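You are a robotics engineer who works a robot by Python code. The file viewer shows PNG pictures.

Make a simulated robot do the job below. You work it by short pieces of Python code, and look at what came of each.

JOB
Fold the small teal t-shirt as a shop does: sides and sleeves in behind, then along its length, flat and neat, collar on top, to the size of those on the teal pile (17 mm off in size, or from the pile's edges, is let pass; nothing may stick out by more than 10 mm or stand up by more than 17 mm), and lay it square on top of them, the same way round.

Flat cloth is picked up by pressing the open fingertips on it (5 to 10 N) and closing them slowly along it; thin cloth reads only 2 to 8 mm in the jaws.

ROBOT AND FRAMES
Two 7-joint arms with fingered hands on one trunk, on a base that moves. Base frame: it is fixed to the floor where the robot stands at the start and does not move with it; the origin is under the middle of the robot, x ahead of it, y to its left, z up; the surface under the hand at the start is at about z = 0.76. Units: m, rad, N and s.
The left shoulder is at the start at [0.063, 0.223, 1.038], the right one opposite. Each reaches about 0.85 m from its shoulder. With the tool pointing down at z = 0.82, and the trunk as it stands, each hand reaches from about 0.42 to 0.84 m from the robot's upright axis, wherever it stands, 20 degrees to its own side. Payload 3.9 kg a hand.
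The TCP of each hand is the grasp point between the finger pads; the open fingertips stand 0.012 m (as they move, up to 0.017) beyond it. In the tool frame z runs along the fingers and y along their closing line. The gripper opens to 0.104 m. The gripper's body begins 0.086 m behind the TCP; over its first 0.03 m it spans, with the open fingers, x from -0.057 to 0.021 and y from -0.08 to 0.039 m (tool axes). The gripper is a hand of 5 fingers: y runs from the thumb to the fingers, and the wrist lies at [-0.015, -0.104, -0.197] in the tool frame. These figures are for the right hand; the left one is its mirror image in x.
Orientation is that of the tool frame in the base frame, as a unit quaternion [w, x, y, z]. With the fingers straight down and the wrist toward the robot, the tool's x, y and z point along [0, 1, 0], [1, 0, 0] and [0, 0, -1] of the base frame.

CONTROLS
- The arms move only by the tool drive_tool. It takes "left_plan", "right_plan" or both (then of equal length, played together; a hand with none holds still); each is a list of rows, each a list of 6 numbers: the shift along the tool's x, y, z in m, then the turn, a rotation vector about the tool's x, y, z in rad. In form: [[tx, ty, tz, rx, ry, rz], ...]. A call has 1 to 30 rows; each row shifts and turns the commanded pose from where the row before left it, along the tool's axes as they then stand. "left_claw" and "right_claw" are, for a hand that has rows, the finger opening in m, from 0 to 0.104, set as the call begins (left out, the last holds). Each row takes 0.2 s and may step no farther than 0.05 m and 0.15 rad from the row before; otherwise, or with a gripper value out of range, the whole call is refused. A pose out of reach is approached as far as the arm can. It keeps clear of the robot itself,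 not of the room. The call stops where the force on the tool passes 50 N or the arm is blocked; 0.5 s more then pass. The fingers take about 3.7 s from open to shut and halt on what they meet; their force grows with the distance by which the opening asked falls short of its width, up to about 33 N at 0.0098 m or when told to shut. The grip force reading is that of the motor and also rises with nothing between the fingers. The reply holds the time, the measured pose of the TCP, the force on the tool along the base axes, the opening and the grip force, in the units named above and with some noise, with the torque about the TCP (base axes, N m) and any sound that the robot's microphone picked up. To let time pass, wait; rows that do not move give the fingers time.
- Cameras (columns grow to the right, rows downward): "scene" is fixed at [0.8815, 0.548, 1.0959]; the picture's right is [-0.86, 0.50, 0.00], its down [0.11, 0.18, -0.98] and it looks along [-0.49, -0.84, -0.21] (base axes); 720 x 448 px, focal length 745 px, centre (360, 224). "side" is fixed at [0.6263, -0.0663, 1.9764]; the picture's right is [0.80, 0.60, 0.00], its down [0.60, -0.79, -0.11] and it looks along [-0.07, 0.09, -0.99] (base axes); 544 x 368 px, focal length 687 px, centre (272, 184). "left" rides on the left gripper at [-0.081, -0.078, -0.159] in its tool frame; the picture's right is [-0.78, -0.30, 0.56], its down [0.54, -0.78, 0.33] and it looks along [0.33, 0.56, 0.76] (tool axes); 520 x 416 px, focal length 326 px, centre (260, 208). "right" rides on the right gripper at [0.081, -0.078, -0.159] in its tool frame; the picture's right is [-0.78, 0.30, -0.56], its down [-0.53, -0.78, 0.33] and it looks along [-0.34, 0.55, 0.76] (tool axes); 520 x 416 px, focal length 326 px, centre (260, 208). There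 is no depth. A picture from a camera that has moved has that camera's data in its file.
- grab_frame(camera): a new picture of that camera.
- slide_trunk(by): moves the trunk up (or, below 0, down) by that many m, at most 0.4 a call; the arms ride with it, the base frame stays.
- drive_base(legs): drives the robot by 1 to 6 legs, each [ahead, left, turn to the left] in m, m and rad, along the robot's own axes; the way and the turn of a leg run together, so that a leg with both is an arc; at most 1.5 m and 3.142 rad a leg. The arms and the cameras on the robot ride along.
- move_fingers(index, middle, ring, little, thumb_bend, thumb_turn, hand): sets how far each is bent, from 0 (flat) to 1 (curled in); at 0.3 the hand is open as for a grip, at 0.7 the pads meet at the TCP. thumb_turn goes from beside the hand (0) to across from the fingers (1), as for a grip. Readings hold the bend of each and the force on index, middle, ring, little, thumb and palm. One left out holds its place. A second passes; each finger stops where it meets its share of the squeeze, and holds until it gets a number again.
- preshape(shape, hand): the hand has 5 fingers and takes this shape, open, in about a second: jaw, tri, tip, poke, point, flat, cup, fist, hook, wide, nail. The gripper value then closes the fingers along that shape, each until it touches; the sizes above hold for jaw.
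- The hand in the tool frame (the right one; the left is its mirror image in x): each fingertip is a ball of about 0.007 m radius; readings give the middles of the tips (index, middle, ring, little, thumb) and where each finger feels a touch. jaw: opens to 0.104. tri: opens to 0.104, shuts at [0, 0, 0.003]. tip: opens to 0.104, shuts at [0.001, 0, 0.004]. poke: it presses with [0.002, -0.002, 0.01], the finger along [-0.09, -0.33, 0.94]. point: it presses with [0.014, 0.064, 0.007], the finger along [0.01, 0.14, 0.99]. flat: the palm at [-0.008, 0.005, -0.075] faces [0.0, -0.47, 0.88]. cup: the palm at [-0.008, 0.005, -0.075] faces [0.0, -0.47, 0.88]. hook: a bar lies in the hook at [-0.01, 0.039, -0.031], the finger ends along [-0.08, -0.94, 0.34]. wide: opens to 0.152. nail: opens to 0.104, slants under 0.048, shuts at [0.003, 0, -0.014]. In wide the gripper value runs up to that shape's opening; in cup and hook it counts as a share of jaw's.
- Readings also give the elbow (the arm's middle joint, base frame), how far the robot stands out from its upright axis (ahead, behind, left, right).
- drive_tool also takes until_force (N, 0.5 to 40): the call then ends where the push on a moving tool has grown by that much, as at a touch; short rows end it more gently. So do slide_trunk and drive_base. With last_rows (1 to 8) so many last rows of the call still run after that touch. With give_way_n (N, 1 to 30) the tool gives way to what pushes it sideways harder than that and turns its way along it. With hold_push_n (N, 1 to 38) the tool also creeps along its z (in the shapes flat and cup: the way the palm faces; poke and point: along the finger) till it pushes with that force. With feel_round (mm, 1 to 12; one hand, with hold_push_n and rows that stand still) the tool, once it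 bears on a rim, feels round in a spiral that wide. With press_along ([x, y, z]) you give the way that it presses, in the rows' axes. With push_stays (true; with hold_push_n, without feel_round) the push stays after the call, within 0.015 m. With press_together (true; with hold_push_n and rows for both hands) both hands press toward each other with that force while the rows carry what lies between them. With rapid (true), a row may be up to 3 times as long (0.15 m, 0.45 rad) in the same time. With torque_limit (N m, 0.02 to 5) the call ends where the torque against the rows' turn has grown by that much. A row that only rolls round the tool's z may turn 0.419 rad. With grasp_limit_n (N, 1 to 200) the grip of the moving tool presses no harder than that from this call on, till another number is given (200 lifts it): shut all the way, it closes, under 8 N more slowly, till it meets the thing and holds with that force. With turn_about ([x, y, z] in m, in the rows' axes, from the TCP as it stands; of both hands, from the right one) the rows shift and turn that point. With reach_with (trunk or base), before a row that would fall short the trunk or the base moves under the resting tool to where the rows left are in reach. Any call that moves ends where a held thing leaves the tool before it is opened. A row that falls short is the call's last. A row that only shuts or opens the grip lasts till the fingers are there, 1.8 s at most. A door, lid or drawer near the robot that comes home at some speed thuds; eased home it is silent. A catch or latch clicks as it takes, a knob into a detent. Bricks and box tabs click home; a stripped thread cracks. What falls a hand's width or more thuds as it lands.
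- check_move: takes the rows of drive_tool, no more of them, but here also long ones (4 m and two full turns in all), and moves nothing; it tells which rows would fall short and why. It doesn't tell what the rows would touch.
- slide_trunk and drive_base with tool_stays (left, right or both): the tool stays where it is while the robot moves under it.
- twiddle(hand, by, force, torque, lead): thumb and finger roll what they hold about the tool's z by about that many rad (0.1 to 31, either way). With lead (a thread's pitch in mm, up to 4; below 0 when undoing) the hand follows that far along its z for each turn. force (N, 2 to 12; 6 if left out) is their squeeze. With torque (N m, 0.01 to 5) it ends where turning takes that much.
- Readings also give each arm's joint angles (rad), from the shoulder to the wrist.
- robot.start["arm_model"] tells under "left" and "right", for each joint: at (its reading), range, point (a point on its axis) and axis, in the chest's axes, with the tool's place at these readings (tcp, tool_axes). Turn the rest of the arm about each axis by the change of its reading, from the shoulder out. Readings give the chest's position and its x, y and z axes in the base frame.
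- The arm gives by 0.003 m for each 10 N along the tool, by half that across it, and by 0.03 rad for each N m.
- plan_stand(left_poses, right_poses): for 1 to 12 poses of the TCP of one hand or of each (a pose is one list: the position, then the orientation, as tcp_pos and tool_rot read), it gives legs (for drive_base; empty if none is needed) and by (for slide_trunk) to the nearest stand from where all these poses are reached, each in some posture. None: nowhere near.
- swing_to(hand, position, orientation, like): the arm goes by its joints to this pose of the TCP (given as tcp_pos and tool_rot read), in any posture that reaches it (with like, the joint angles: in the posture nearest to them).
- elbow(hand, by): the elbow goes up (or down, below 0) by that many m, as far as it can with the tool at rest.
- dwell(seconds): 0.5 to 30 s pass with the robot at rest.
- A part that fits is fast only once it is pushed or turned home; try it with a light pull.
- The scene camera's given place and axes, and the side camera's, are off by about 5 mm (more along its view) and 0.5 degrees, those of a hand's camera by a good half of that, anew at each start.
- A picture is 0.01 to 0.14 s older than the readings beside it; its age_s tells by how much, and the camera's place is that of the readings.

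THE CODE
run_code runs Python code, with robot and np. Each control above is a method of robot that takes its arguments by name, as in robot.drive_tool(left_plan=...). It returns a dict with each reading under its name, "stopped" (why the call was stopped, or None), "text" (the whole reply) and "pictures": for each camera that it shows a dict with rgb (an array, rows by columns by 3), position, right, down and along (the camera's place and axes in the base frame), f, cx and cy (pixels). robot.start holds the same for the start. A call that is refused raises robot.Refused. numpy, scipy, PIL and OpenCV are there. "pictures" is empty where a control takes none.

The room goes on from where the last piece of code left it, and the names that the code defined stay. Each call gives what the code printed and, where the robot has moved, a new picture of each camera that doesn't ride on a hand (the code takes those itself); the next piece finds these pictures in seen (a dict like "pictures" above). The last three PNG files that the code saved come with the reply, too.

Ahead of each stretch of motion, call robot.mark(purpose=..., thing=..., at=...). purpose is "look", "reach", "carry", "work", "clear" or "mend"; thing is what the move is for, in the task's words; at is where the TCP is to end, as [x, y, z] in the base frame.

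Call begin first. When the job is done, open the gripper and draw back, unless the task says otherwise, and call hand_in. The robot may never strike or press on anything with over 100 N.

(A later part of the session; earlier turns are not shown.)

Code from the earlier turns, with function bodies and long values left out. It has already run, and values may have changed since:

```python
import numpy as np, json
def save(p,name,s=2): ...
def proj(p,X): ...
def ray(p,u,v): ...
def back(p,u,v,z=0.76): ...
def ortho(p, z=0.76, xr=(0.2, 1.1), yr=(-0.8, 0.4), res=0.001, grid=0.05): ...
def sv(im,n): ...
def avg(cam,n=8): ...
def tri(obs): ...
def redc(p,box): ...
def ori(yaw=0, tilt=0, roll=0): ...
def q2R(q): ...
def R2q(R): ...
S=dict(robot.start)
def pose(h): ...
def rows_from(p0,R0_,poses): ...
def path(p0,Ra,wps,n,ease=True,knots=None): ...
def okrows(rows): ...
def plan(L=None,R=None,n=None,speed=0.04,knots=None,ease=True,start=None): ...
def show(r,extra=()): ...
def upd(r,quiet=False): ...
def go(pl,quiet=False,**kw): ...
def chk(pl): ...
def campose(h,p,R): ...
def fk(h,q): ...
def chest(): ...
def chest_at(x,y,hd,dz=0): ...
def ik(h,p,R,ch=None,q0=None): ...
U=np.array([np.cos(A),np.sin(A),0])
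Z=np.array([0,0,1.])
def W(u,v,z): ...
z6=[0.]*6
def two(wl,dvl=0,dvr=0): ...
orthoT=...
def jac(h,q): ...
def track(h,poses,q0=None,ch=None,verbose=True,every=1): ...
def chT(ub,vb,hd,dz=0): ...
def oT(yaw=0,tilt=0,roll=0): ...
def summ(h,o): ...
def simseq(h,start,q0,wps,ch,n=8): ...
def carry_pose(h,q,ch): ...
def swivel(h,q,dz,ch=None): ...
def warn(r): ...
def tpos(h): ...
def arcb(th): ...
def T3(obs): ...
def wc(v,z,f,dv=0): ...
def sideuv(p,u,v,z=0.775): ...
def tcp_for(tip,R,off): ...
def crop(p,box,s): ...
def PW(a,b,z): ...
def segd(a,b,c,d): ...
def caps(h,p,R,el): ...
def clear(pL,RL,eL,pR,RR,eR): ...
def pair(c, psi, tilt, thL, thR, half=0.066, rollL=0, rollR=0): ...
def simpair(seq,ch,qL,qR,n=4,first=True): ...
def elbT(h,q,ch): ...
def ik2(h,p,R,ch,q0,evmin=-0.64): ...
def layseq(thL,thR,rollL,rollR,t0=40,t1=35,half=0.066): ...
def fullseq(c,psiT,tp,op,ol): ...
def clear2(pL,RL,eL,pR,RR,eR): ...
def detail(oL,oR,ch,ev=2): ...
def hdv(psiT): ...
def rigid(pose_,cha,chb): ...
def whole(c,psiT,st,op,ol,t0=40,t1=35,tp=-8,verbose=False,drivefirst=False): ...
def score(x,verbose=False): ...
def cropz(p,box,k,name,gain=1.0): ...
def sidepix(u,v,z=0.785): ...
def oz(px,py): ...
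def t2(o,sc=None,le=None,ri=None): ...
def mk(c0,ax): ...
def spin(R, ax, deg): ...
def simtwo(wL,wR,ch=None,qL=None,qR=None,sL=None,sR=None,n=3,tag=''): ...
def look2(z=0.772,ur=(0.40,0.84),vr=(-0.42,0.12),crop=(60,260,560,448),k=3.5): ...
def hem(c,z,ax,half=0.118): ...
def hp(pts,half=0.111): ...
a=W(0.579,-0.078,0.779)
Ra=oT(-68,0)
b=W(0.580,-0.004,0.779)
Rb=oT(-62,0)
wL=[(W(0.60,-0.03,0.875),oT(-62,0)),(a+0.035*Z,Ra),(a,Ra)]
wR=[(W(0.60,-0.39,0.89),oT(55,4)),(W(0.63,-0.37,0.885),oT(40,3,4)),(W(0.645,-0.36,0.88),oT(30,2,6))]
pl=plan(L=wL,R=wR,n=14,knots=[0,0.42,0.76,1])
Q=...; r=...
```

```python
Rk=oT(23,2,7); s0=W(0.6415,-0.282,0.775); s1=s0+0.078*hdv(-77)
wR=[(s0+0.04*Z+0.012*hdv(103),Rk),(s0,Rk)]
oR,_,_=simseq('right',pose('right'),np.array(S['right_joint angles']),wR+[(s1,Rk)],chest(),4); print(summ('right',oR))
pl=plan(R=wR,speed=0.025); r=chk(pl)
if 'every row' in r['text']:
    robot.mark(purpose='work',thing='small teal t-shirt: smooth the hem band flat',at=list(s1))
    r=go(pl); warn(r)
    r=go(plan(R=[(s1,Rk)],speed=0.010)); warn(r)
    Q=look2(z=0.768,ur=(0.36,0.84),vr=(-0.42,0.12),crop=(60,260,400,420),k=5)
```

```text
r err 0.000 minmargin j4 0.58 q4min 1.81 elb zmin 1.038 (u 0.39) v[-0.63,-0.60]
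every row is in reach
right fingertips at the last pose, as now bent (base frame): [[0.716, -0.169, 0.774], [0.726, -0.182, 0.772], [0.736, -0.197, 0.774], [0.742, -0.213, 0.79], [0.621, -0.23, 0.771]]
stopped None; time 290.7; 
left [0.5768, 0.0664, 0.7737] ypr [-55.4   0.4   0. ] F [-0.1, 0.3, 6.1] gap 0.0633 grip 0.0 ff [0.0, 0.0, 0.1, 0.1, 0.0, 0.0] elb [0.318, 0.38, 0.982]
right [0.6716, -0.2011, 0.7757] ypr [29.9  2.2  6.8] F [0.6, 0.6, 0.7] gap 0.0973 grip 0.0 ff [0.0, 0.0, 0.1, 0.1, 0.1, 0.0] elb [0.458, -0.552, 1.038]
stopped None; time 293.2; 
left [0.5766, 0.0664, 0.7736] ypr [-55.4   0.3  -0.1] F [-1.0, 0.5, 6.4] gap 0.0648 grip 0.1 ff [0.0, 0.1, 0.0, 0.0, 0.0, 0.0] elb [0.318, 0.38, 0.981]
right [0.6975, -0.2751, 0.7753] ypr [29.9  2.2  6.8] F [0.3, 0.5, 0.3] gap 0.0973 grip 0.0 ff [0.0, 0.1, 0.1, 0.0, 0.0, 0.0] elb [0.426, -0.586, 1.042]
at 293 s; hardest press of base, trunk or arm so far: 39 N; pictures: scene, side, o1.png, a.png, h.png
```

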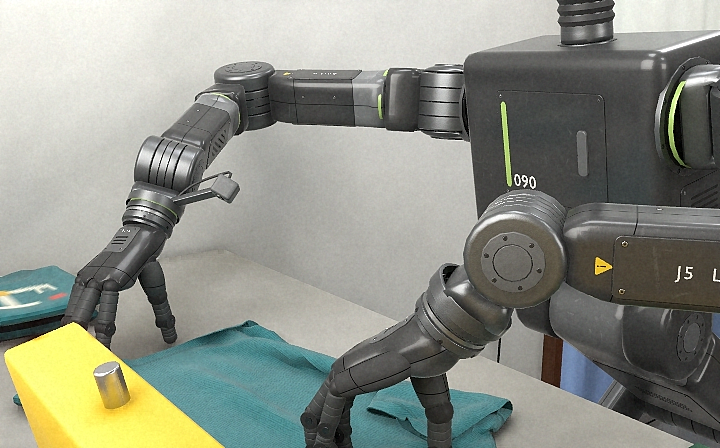

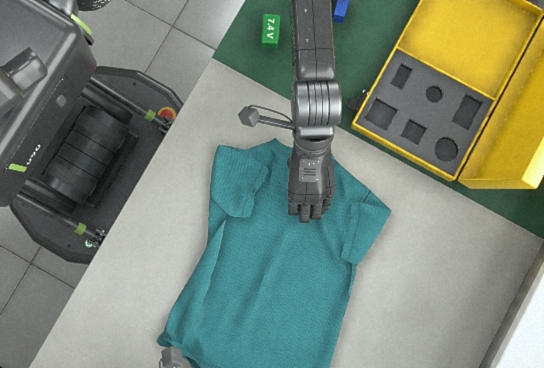

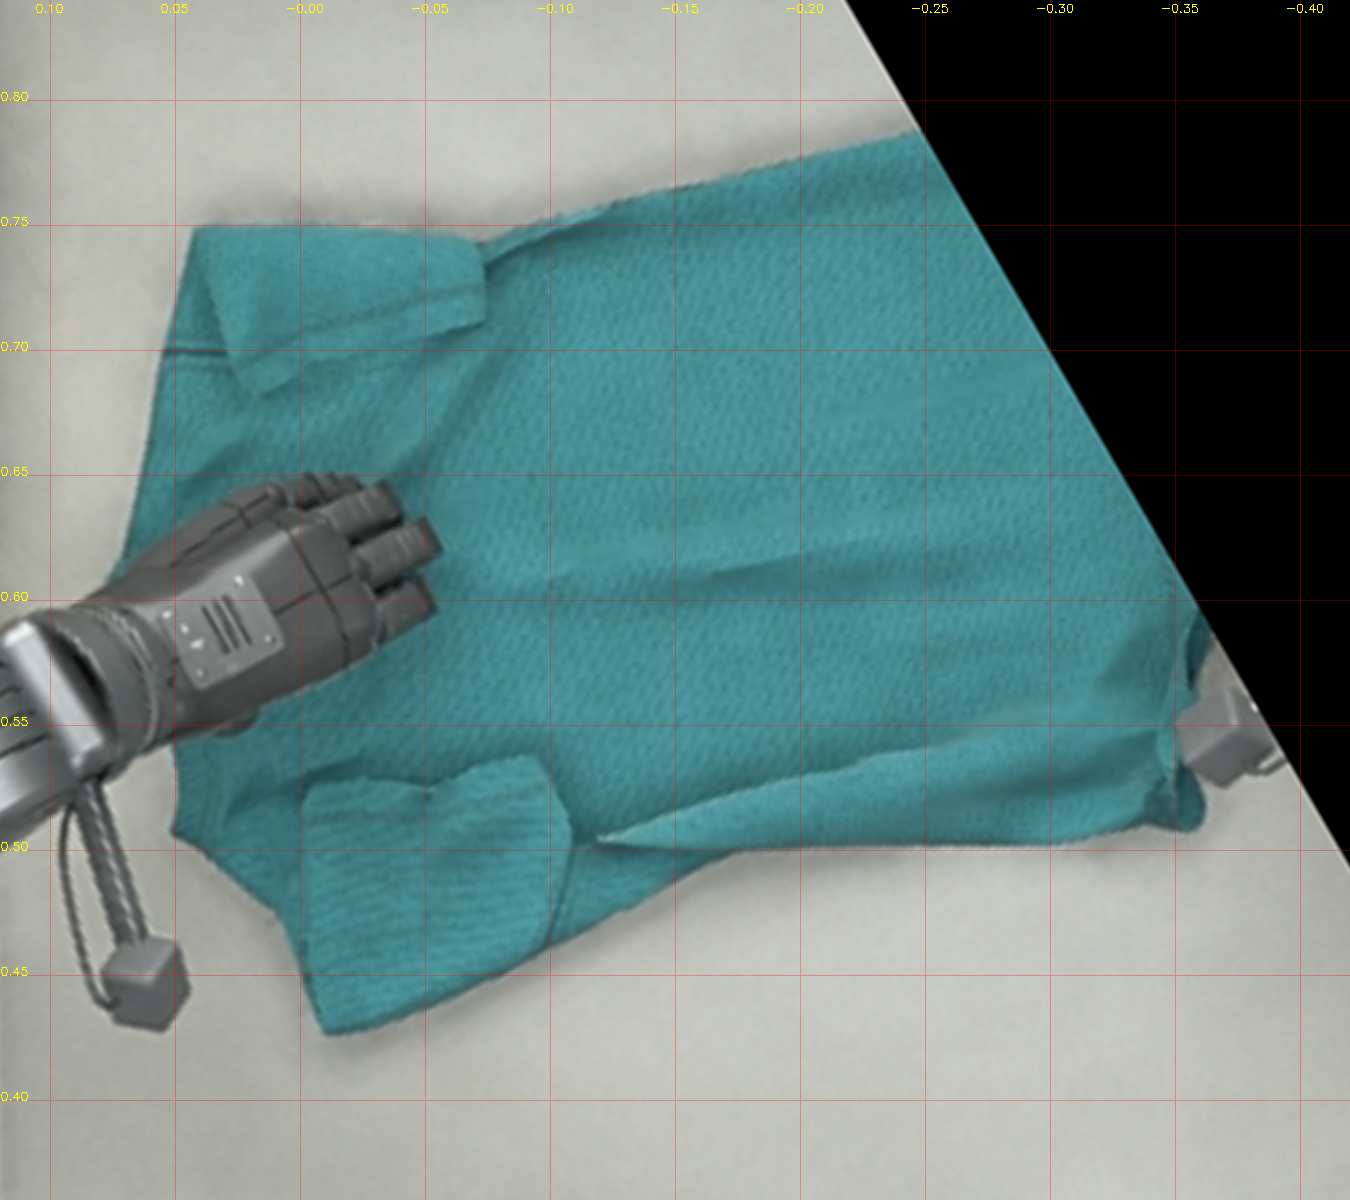

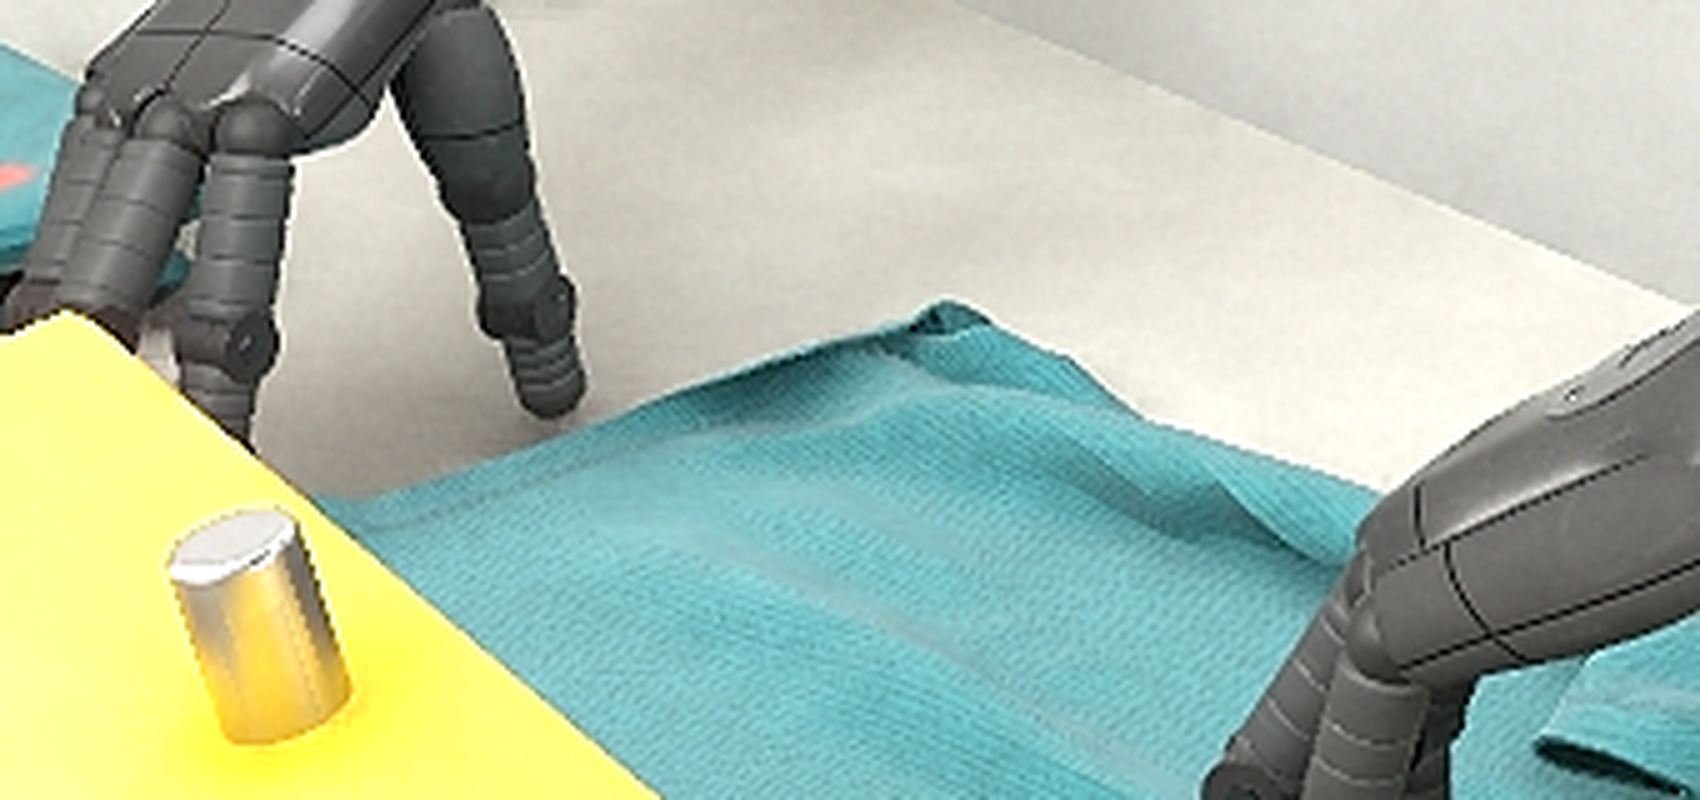

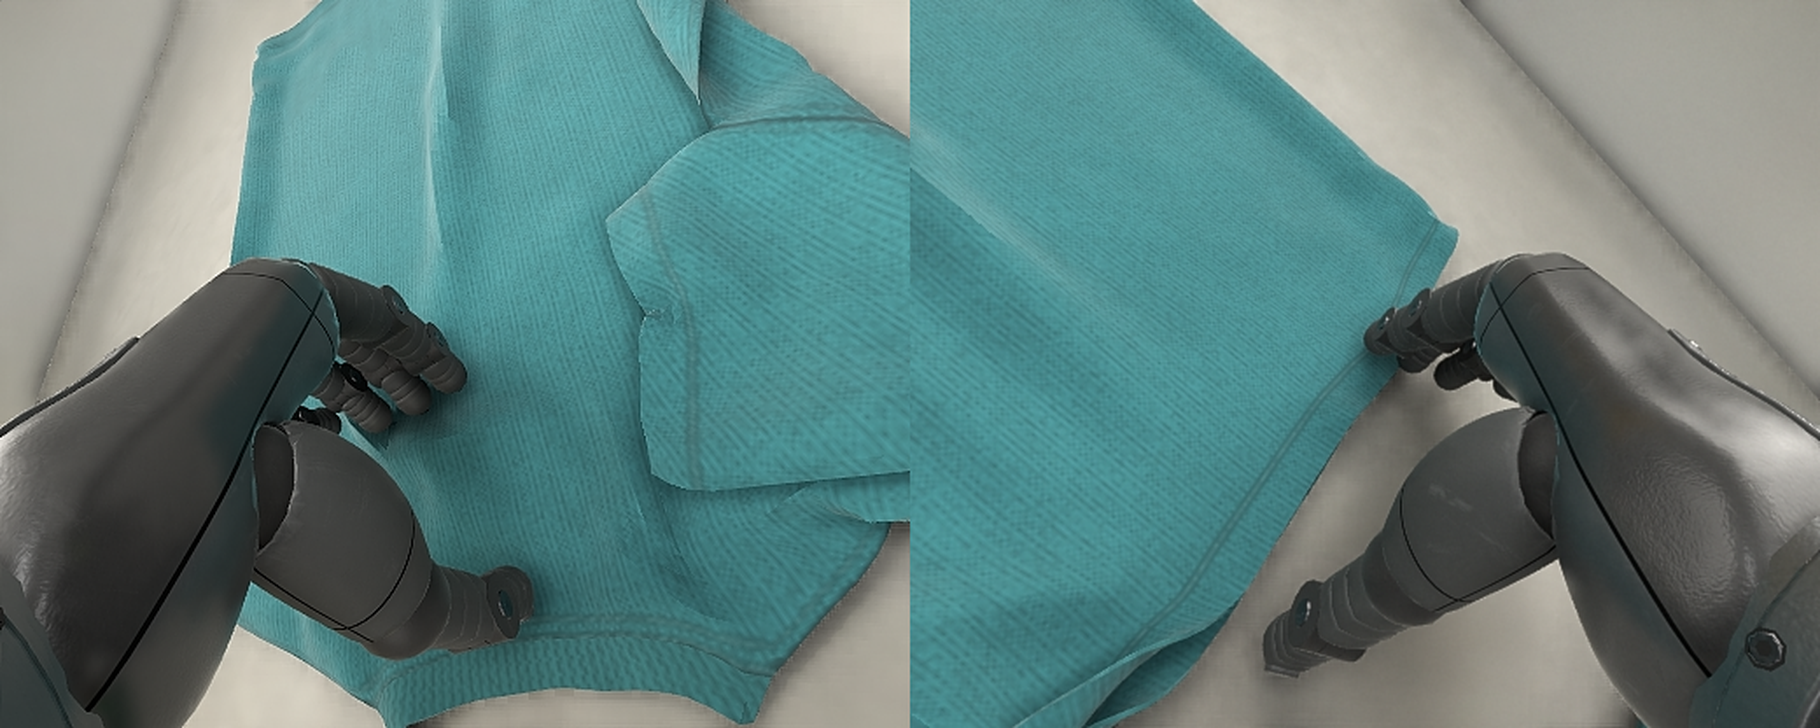

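```python
p0,R0_=pose('right')
for yaw,t in [(25,-5),(40,-3),(50,-3)]:
    wR=[(p0+0.04*Z-0.01*U,R0_),(W(0.56,-0.365,0.845),oT((23+yaw)/2,0)),(W(0.508,-0.352,0.838),oT(yaw,t)),(W(0.505,-0.35,0.775),oT(yaw,t)),(W(0.475,-0.36,0.79),oT(yaw+10,t-8))]
    oR,_,_=simseq('right',pose('right'),np.array(S['right_joint angles']),wR,chest(),4); print(yaw,summ('right',oR),oR[-5][0].round(2),oR[-1][0].round(2))
```

```text
25 r err 0.000 minmargin j4 0.14 q4min 1.83 elb zmin 1.046 (u 0.35) v[-0.67,-0.63] [ 1.86  1.21 -1.93  2.36  0.97 -0.97  0.9 ] [ 1.95  1.22 -1.93  2.36  1.26 -1.04  0.6 ]
40 r err 0.000 minmargin j4 0.19 q4min 1.83 elb zmin 1.045 (u 0.28) v[-0.67,-0.63] [ 1.86  1.26 -1.93  2.31  1.14 -0.81  0.5 ] [ 1.95  1.25 -1.93  2.32  1.4  -0.96  0.23]
50 r err 0.000 minmargin j4 0.23 q4min 1.83 elb zmin 1.045 (u 0.28) v[-0.67,-0.63] [ 1.86  1.26 -1.93  2.26  1.33 -0.77  0.19] [ 1.94  1.25 -1.92  2.28  1.52 -0.95 -0.02]
at 293 s; hardest press of base, trunk or arm so far: 39 N; pictures: none, as the robot has not moved
```

```python
RRg=oT(26,-2)
wR=[(p0+0.04*Z-0.01*U,R0_),(W(0.58,-0.36,0.845),oT(24,0)),(W(0.507,-0.345,0.838),RRg)]
pl=plan(R=wR,n=13); r=chk(pl)
if 'every row' in r['text']:
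    robot.mark(purpose='reach',thing='small teal t-shirt, near hem corner',at=list(W(0.505,-0.345,0.776)))
    r=go(pl,right_claw=0.033); warn(r)
    Q={c:avg(c,6) for c in ['scene','side','right']}
    cropz(Q['right'],(40,120,340,380),4.5,'c.png',1.3)
    sv(orthoT(Q['right'],z=0.775,ur=(0.44,0.64),vr=(-0.42,-0.22),res=0.0002),'o1.png')
```

```text
every row is in reach
right fingertips at the last pose, as now bent (base frame): [[0.588, -0.247, 0.832], [0.599, -0.26, 0.832], [0.61, -0.274, 0.836], [0.617, -0.287, 0.854], [0.497, -0.314, 0.838]]
stopped None; time 296.3; 
left [0.5766, 0.0662, 0.7734] ypr [-55.4   0.3  -0.1] F [-0.1, 0.2, 5.1] gap 0.0626 grip 0.0 ff [0.0, 0.0, 0.1, 0.0, 0.0, 0.1] elb [0.319, 0.381, 0.984]
right [0.5454, -0.2817, 0.8385] ypr [32.9 -2.1  0.4] F [0.0, 0.3, 0.9] gap 0.0343 grip 0.1 ff [0.0, 0.0, 0.0, 0.1, 0.0, 0.0] elb [0.362, -0.629, 1.066]
at 296 s; hardest press of base, trunk or arm so far: 39 N; pictures: scene, side, c.png, o1.png
```

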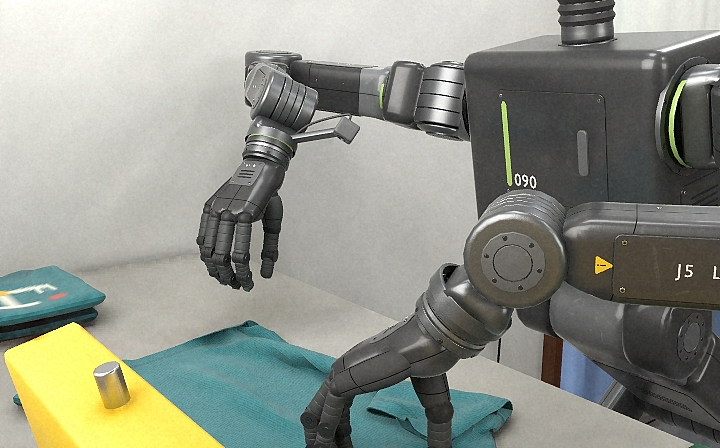

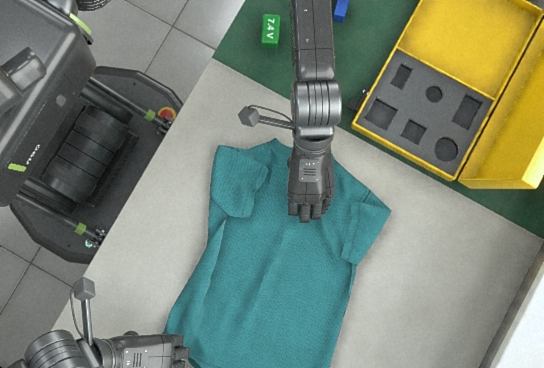

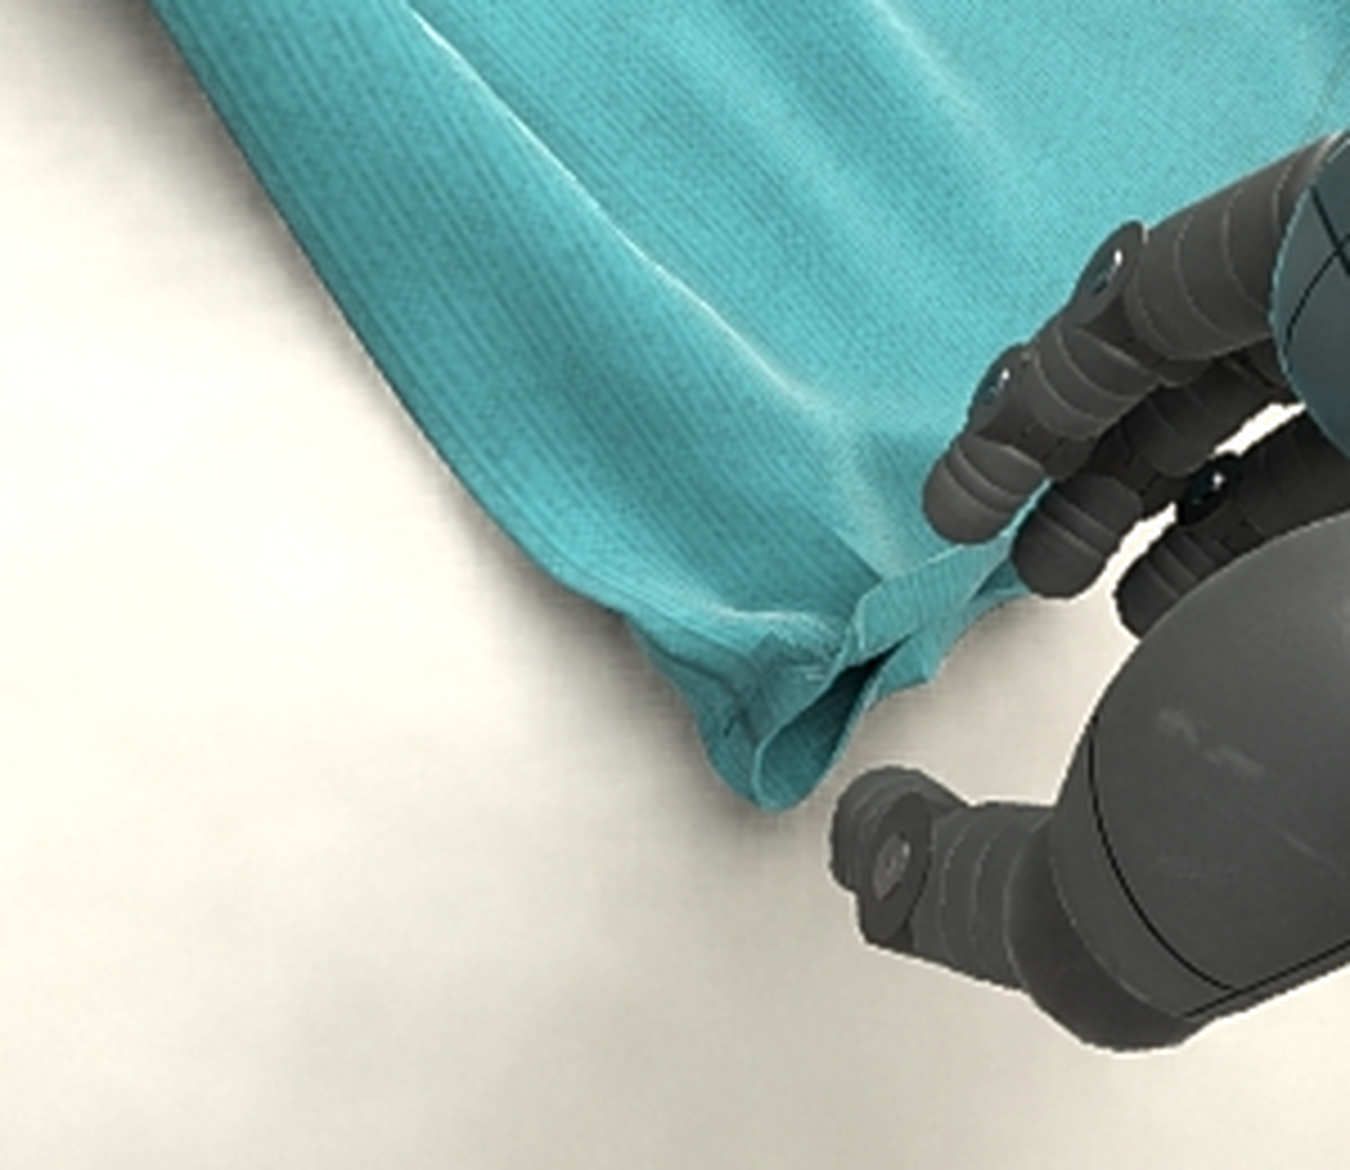

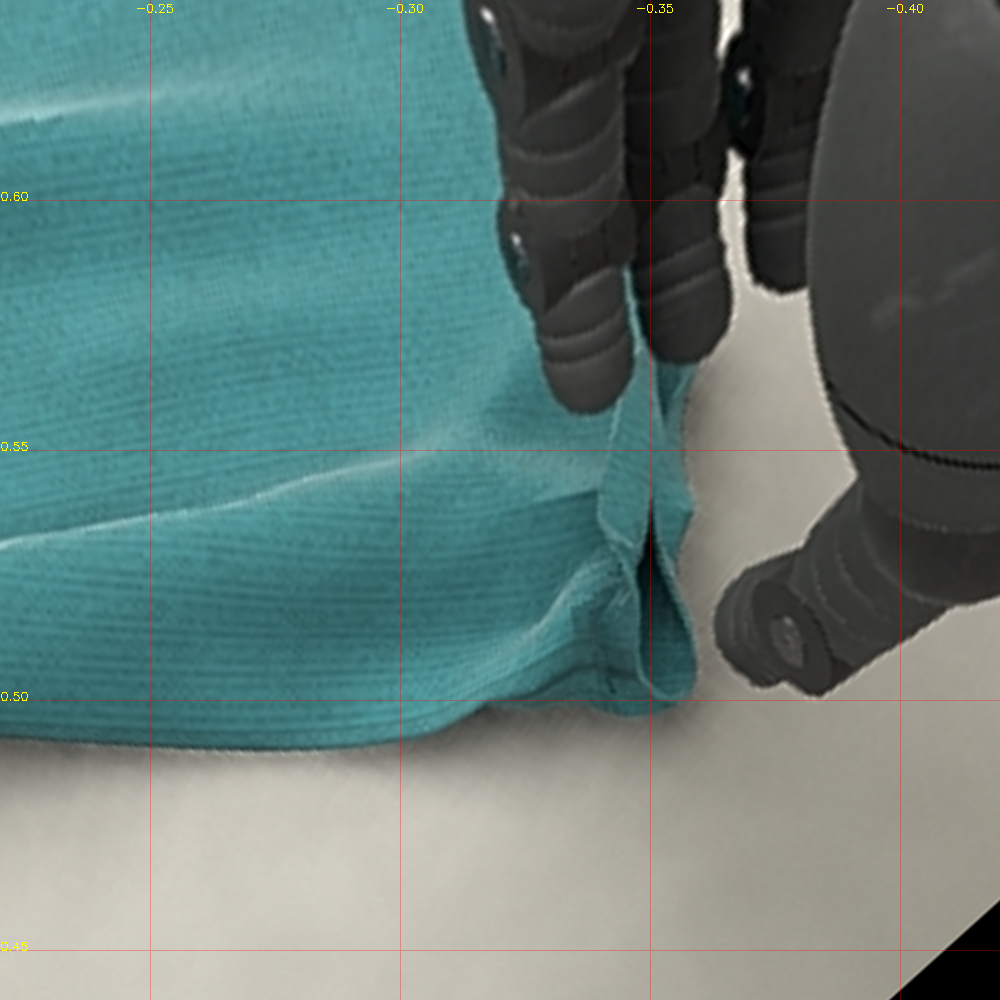

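```python
Rk=oT(52,-14,4); off=np.array(S['right_fingertips'][1])
s0=tcp_for(W(0.556,-0.296,0.7715),Rk,off); s1=tcp_for(W(0.506,-0.383,0.7708),Rk,off)
wR=[(s0+0.035*Z+0.006*hdv(58),Rk),(s0,Rk)]
oR,_,_=simseq('right',pose('right'),np.array(S['right_joint angles']),wR+[(s1,Rk)],chest(),4); print(summ('right',oR))
pl=plan(R=wR,speed=0.02); r=chk(pl)
if 'every row' in r['text']:
    robot.mark(purpose='work',thing='small teal t-shirt: smooth the near hem corner flat',at=list(s1))
    r=go(pl); warn(r)
    p2=plan(R=[(s1,Rk)],speed=0.011); p3=plan(R=[(s1+0.05*Z+0.02*hdv(70),oT(40,-6))],speed=0.02,start={'right':(s1,Rk)})
    r=go({'right_plan':p2['right_plan']+p3['right_plan']}); warn(r)
    Q={c:avg(c,6) for c in ['scene','side','right']}
    cropz(Q['right'],(0,60,340,380),3.5,'c.png',1.3)
    sv(orthoT(Q['side'],z=0.768,ur=(0.36,0.84),vr=(-0.42,0.12),res=0.0004),'o0.png')
    sv(orthoT(Q['right'],z=0.768,ur=(0.42,0.62),vr=(-0.42,-0.22),res=0.0002),'o1.png')
```

```text
r err 0.000 minmargin j4 0.20 q4min 2.04 elb zmin 1.053 (u 0.27) v[-0.67,-0.62]
every row is in reach
right fingertips at the last pose, as now bent (base frame): [[0.574, -0.219, 0.772], [0.589, -0.227, 0.77], [0.604, -0.235, 0.772], [0.62, -0.239, 0.783], [0.556, -0.261, 0.784]]
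stopped None; time 298.2; 
left [0.5765, 0.0665, 0.7735] ypr [-55.4   0.3  -0.1] F [0.1, 0.5, 5.9] gap 0.0644 grip 0.1 ff [0.1, 0.1, 0.0, 0.1, 0.0, 0.0] elb [0.319, 0.381, 0.984]
right [0.5676, -0.24, 0.781] ypr [ 59.1 -14.3   3.9] F [-0.1, 0.5, 0.9] gap 0.0343 grip 0.1 ff [0.0, 0.0, 0.0, 0.0, 0.1, 0.1] elb [0.442, -0.569, 1.064]
stopped None; time 301.6; 
left [0.5764, 0.0659, 0.7736] ypr [-55.3   0.3   0. ] F [-0.1, 0.0, 4.8] gap 0.0626 grip 0.0 ff [0.0, 0.1, 0.0, 0.0, 0.1, 0.0] elb [0.319, 0.38, 0.985]
right [0.5339, -0.3135, 0.8306] ypr [47.2 -6.  -0.1] F [-0.3, 0.2, 0.6] gap 0.0336 grip 0.1 ff [0.1, 0.0, 0.1, 0.0, 0.0, 0.0] elb [0.332, -0.644, 1.058]
at 302 s; hardest press of base, trunk or arm so far: 39 N; pictures: scene, side, c.png, o0.png, o1.png
```

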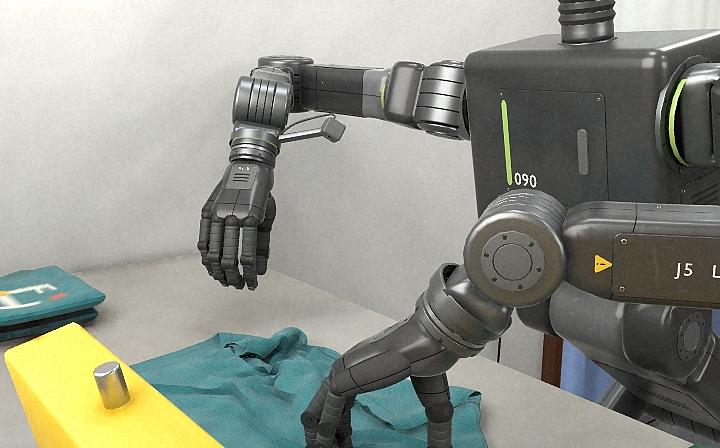

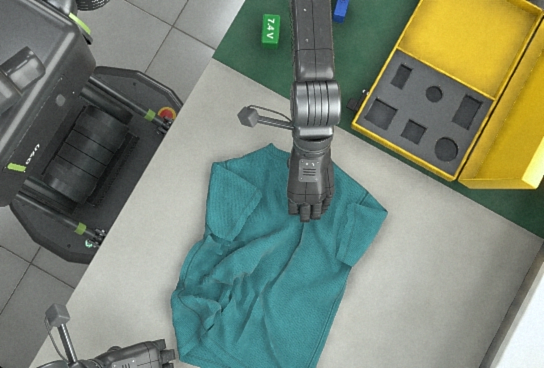

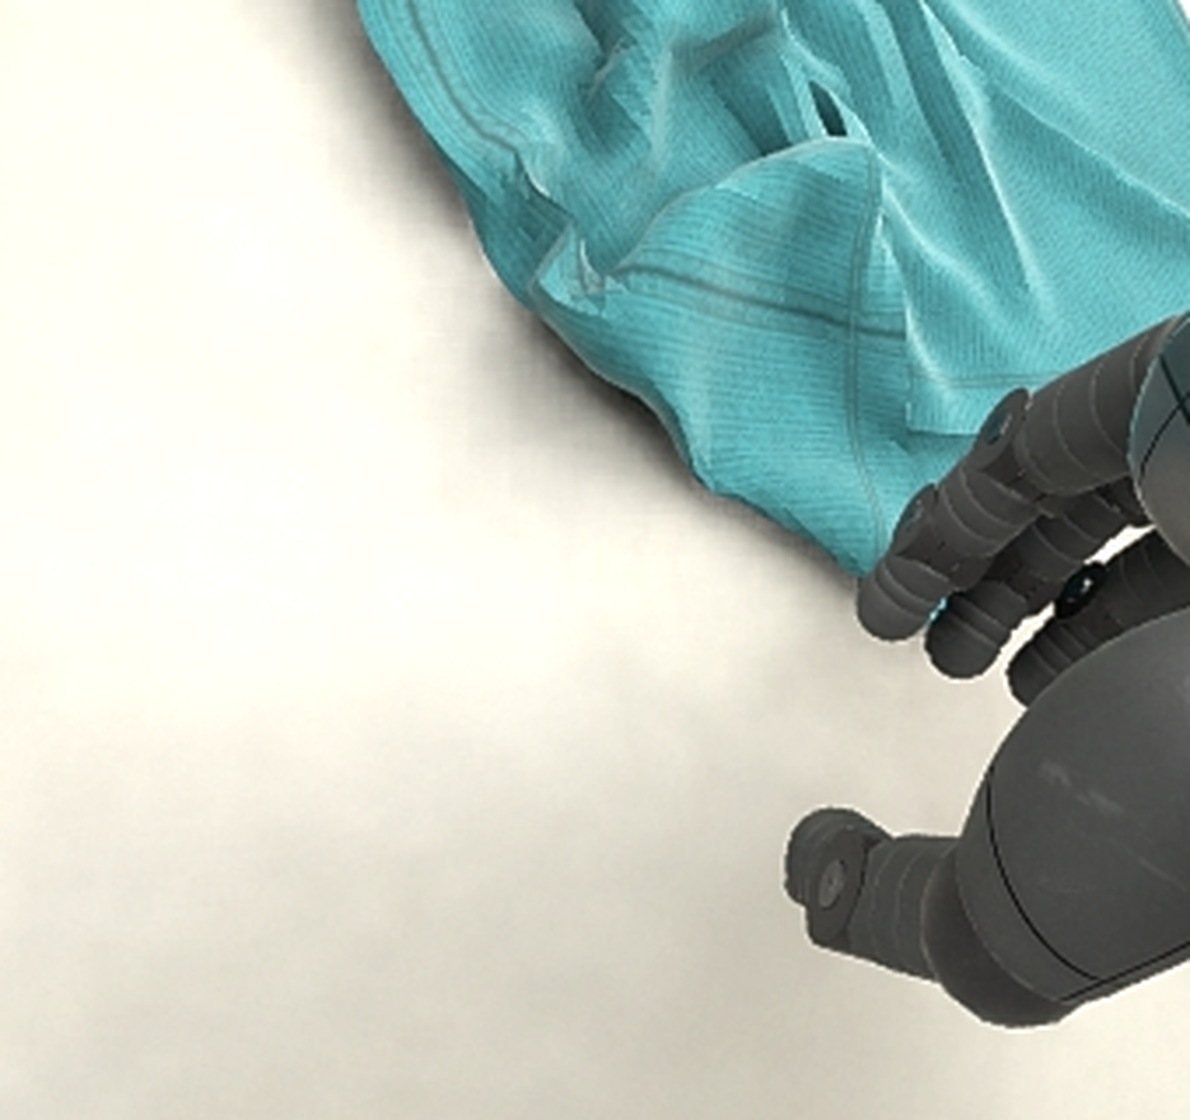

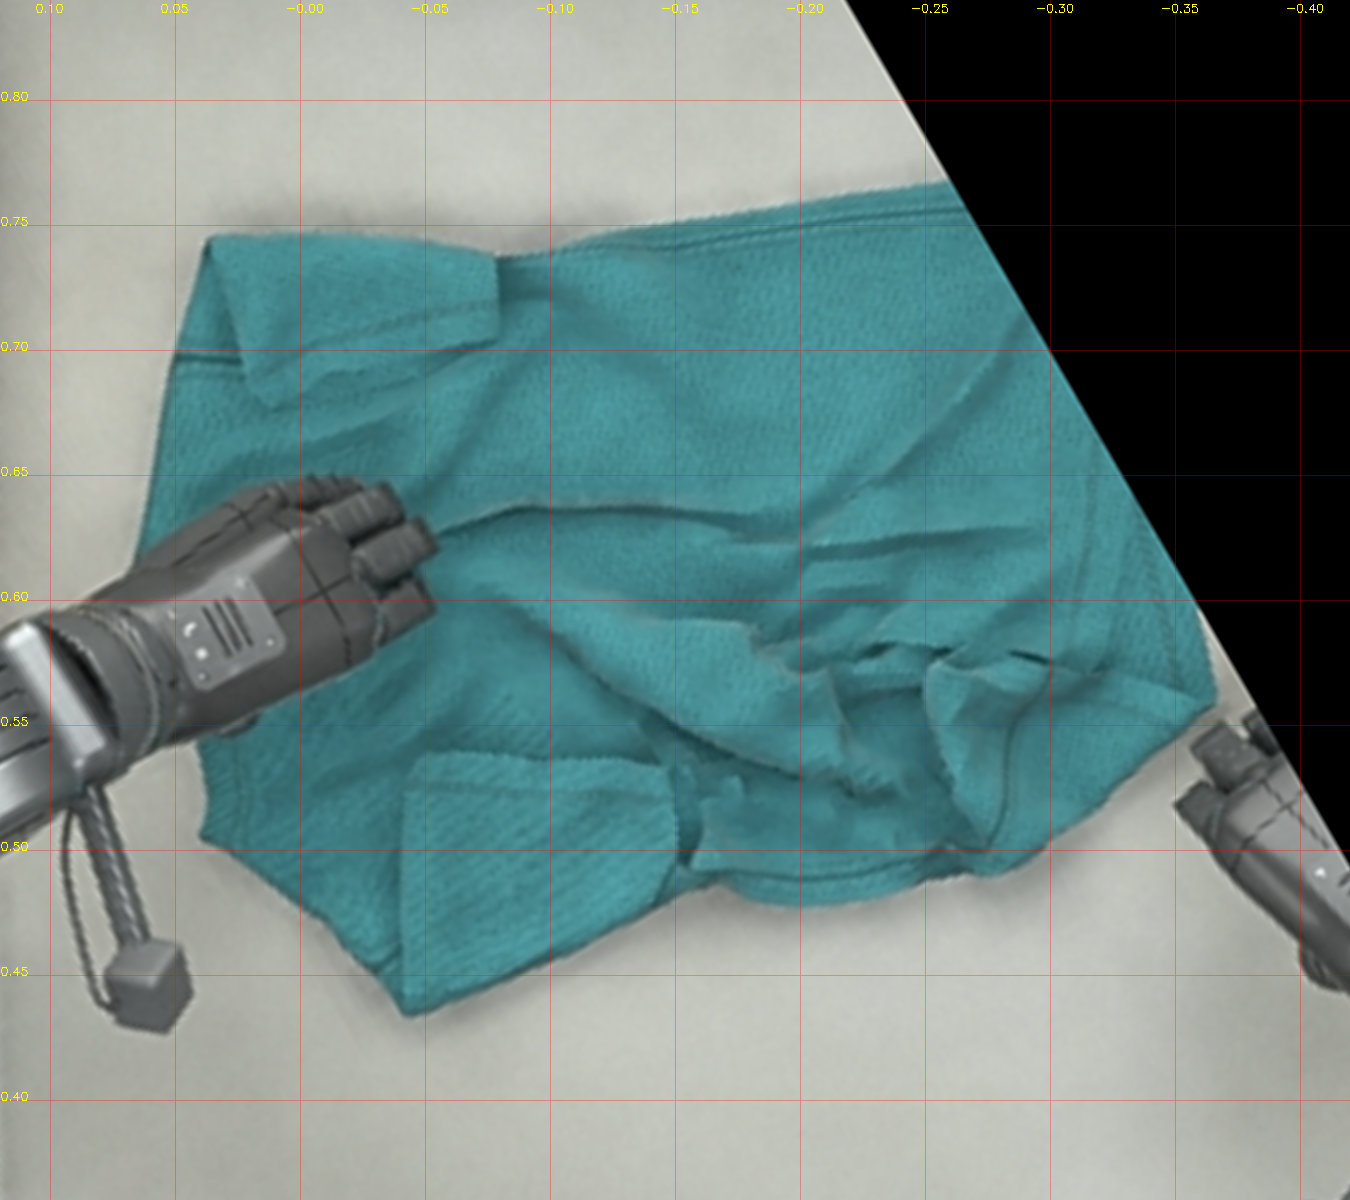

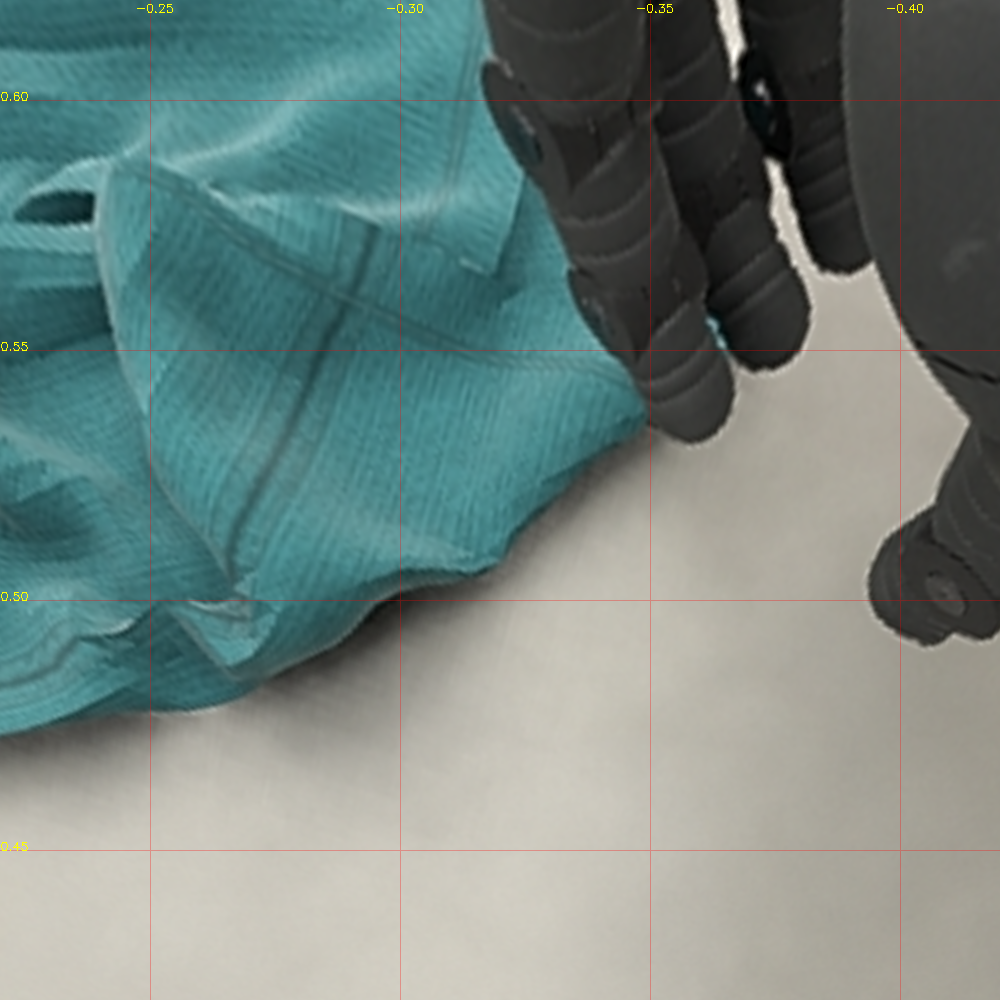

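```python
Q={c:avg(c,8) for c in ['scene','side','left','right']}
cropz(Q['scene'],(130,310,350,420),7.5,'a.png',1.4)
cropz(Q['left'],(130,0,520,200),4.5,'b.png',1.3)
cropz(Q['right'],(60,0,340,240),5,'c.png',1.15)
```

```text
at 302 s; hardest press of base, trunk or arm so far: 39 N; pictures: a.png, b.png, c.png
```

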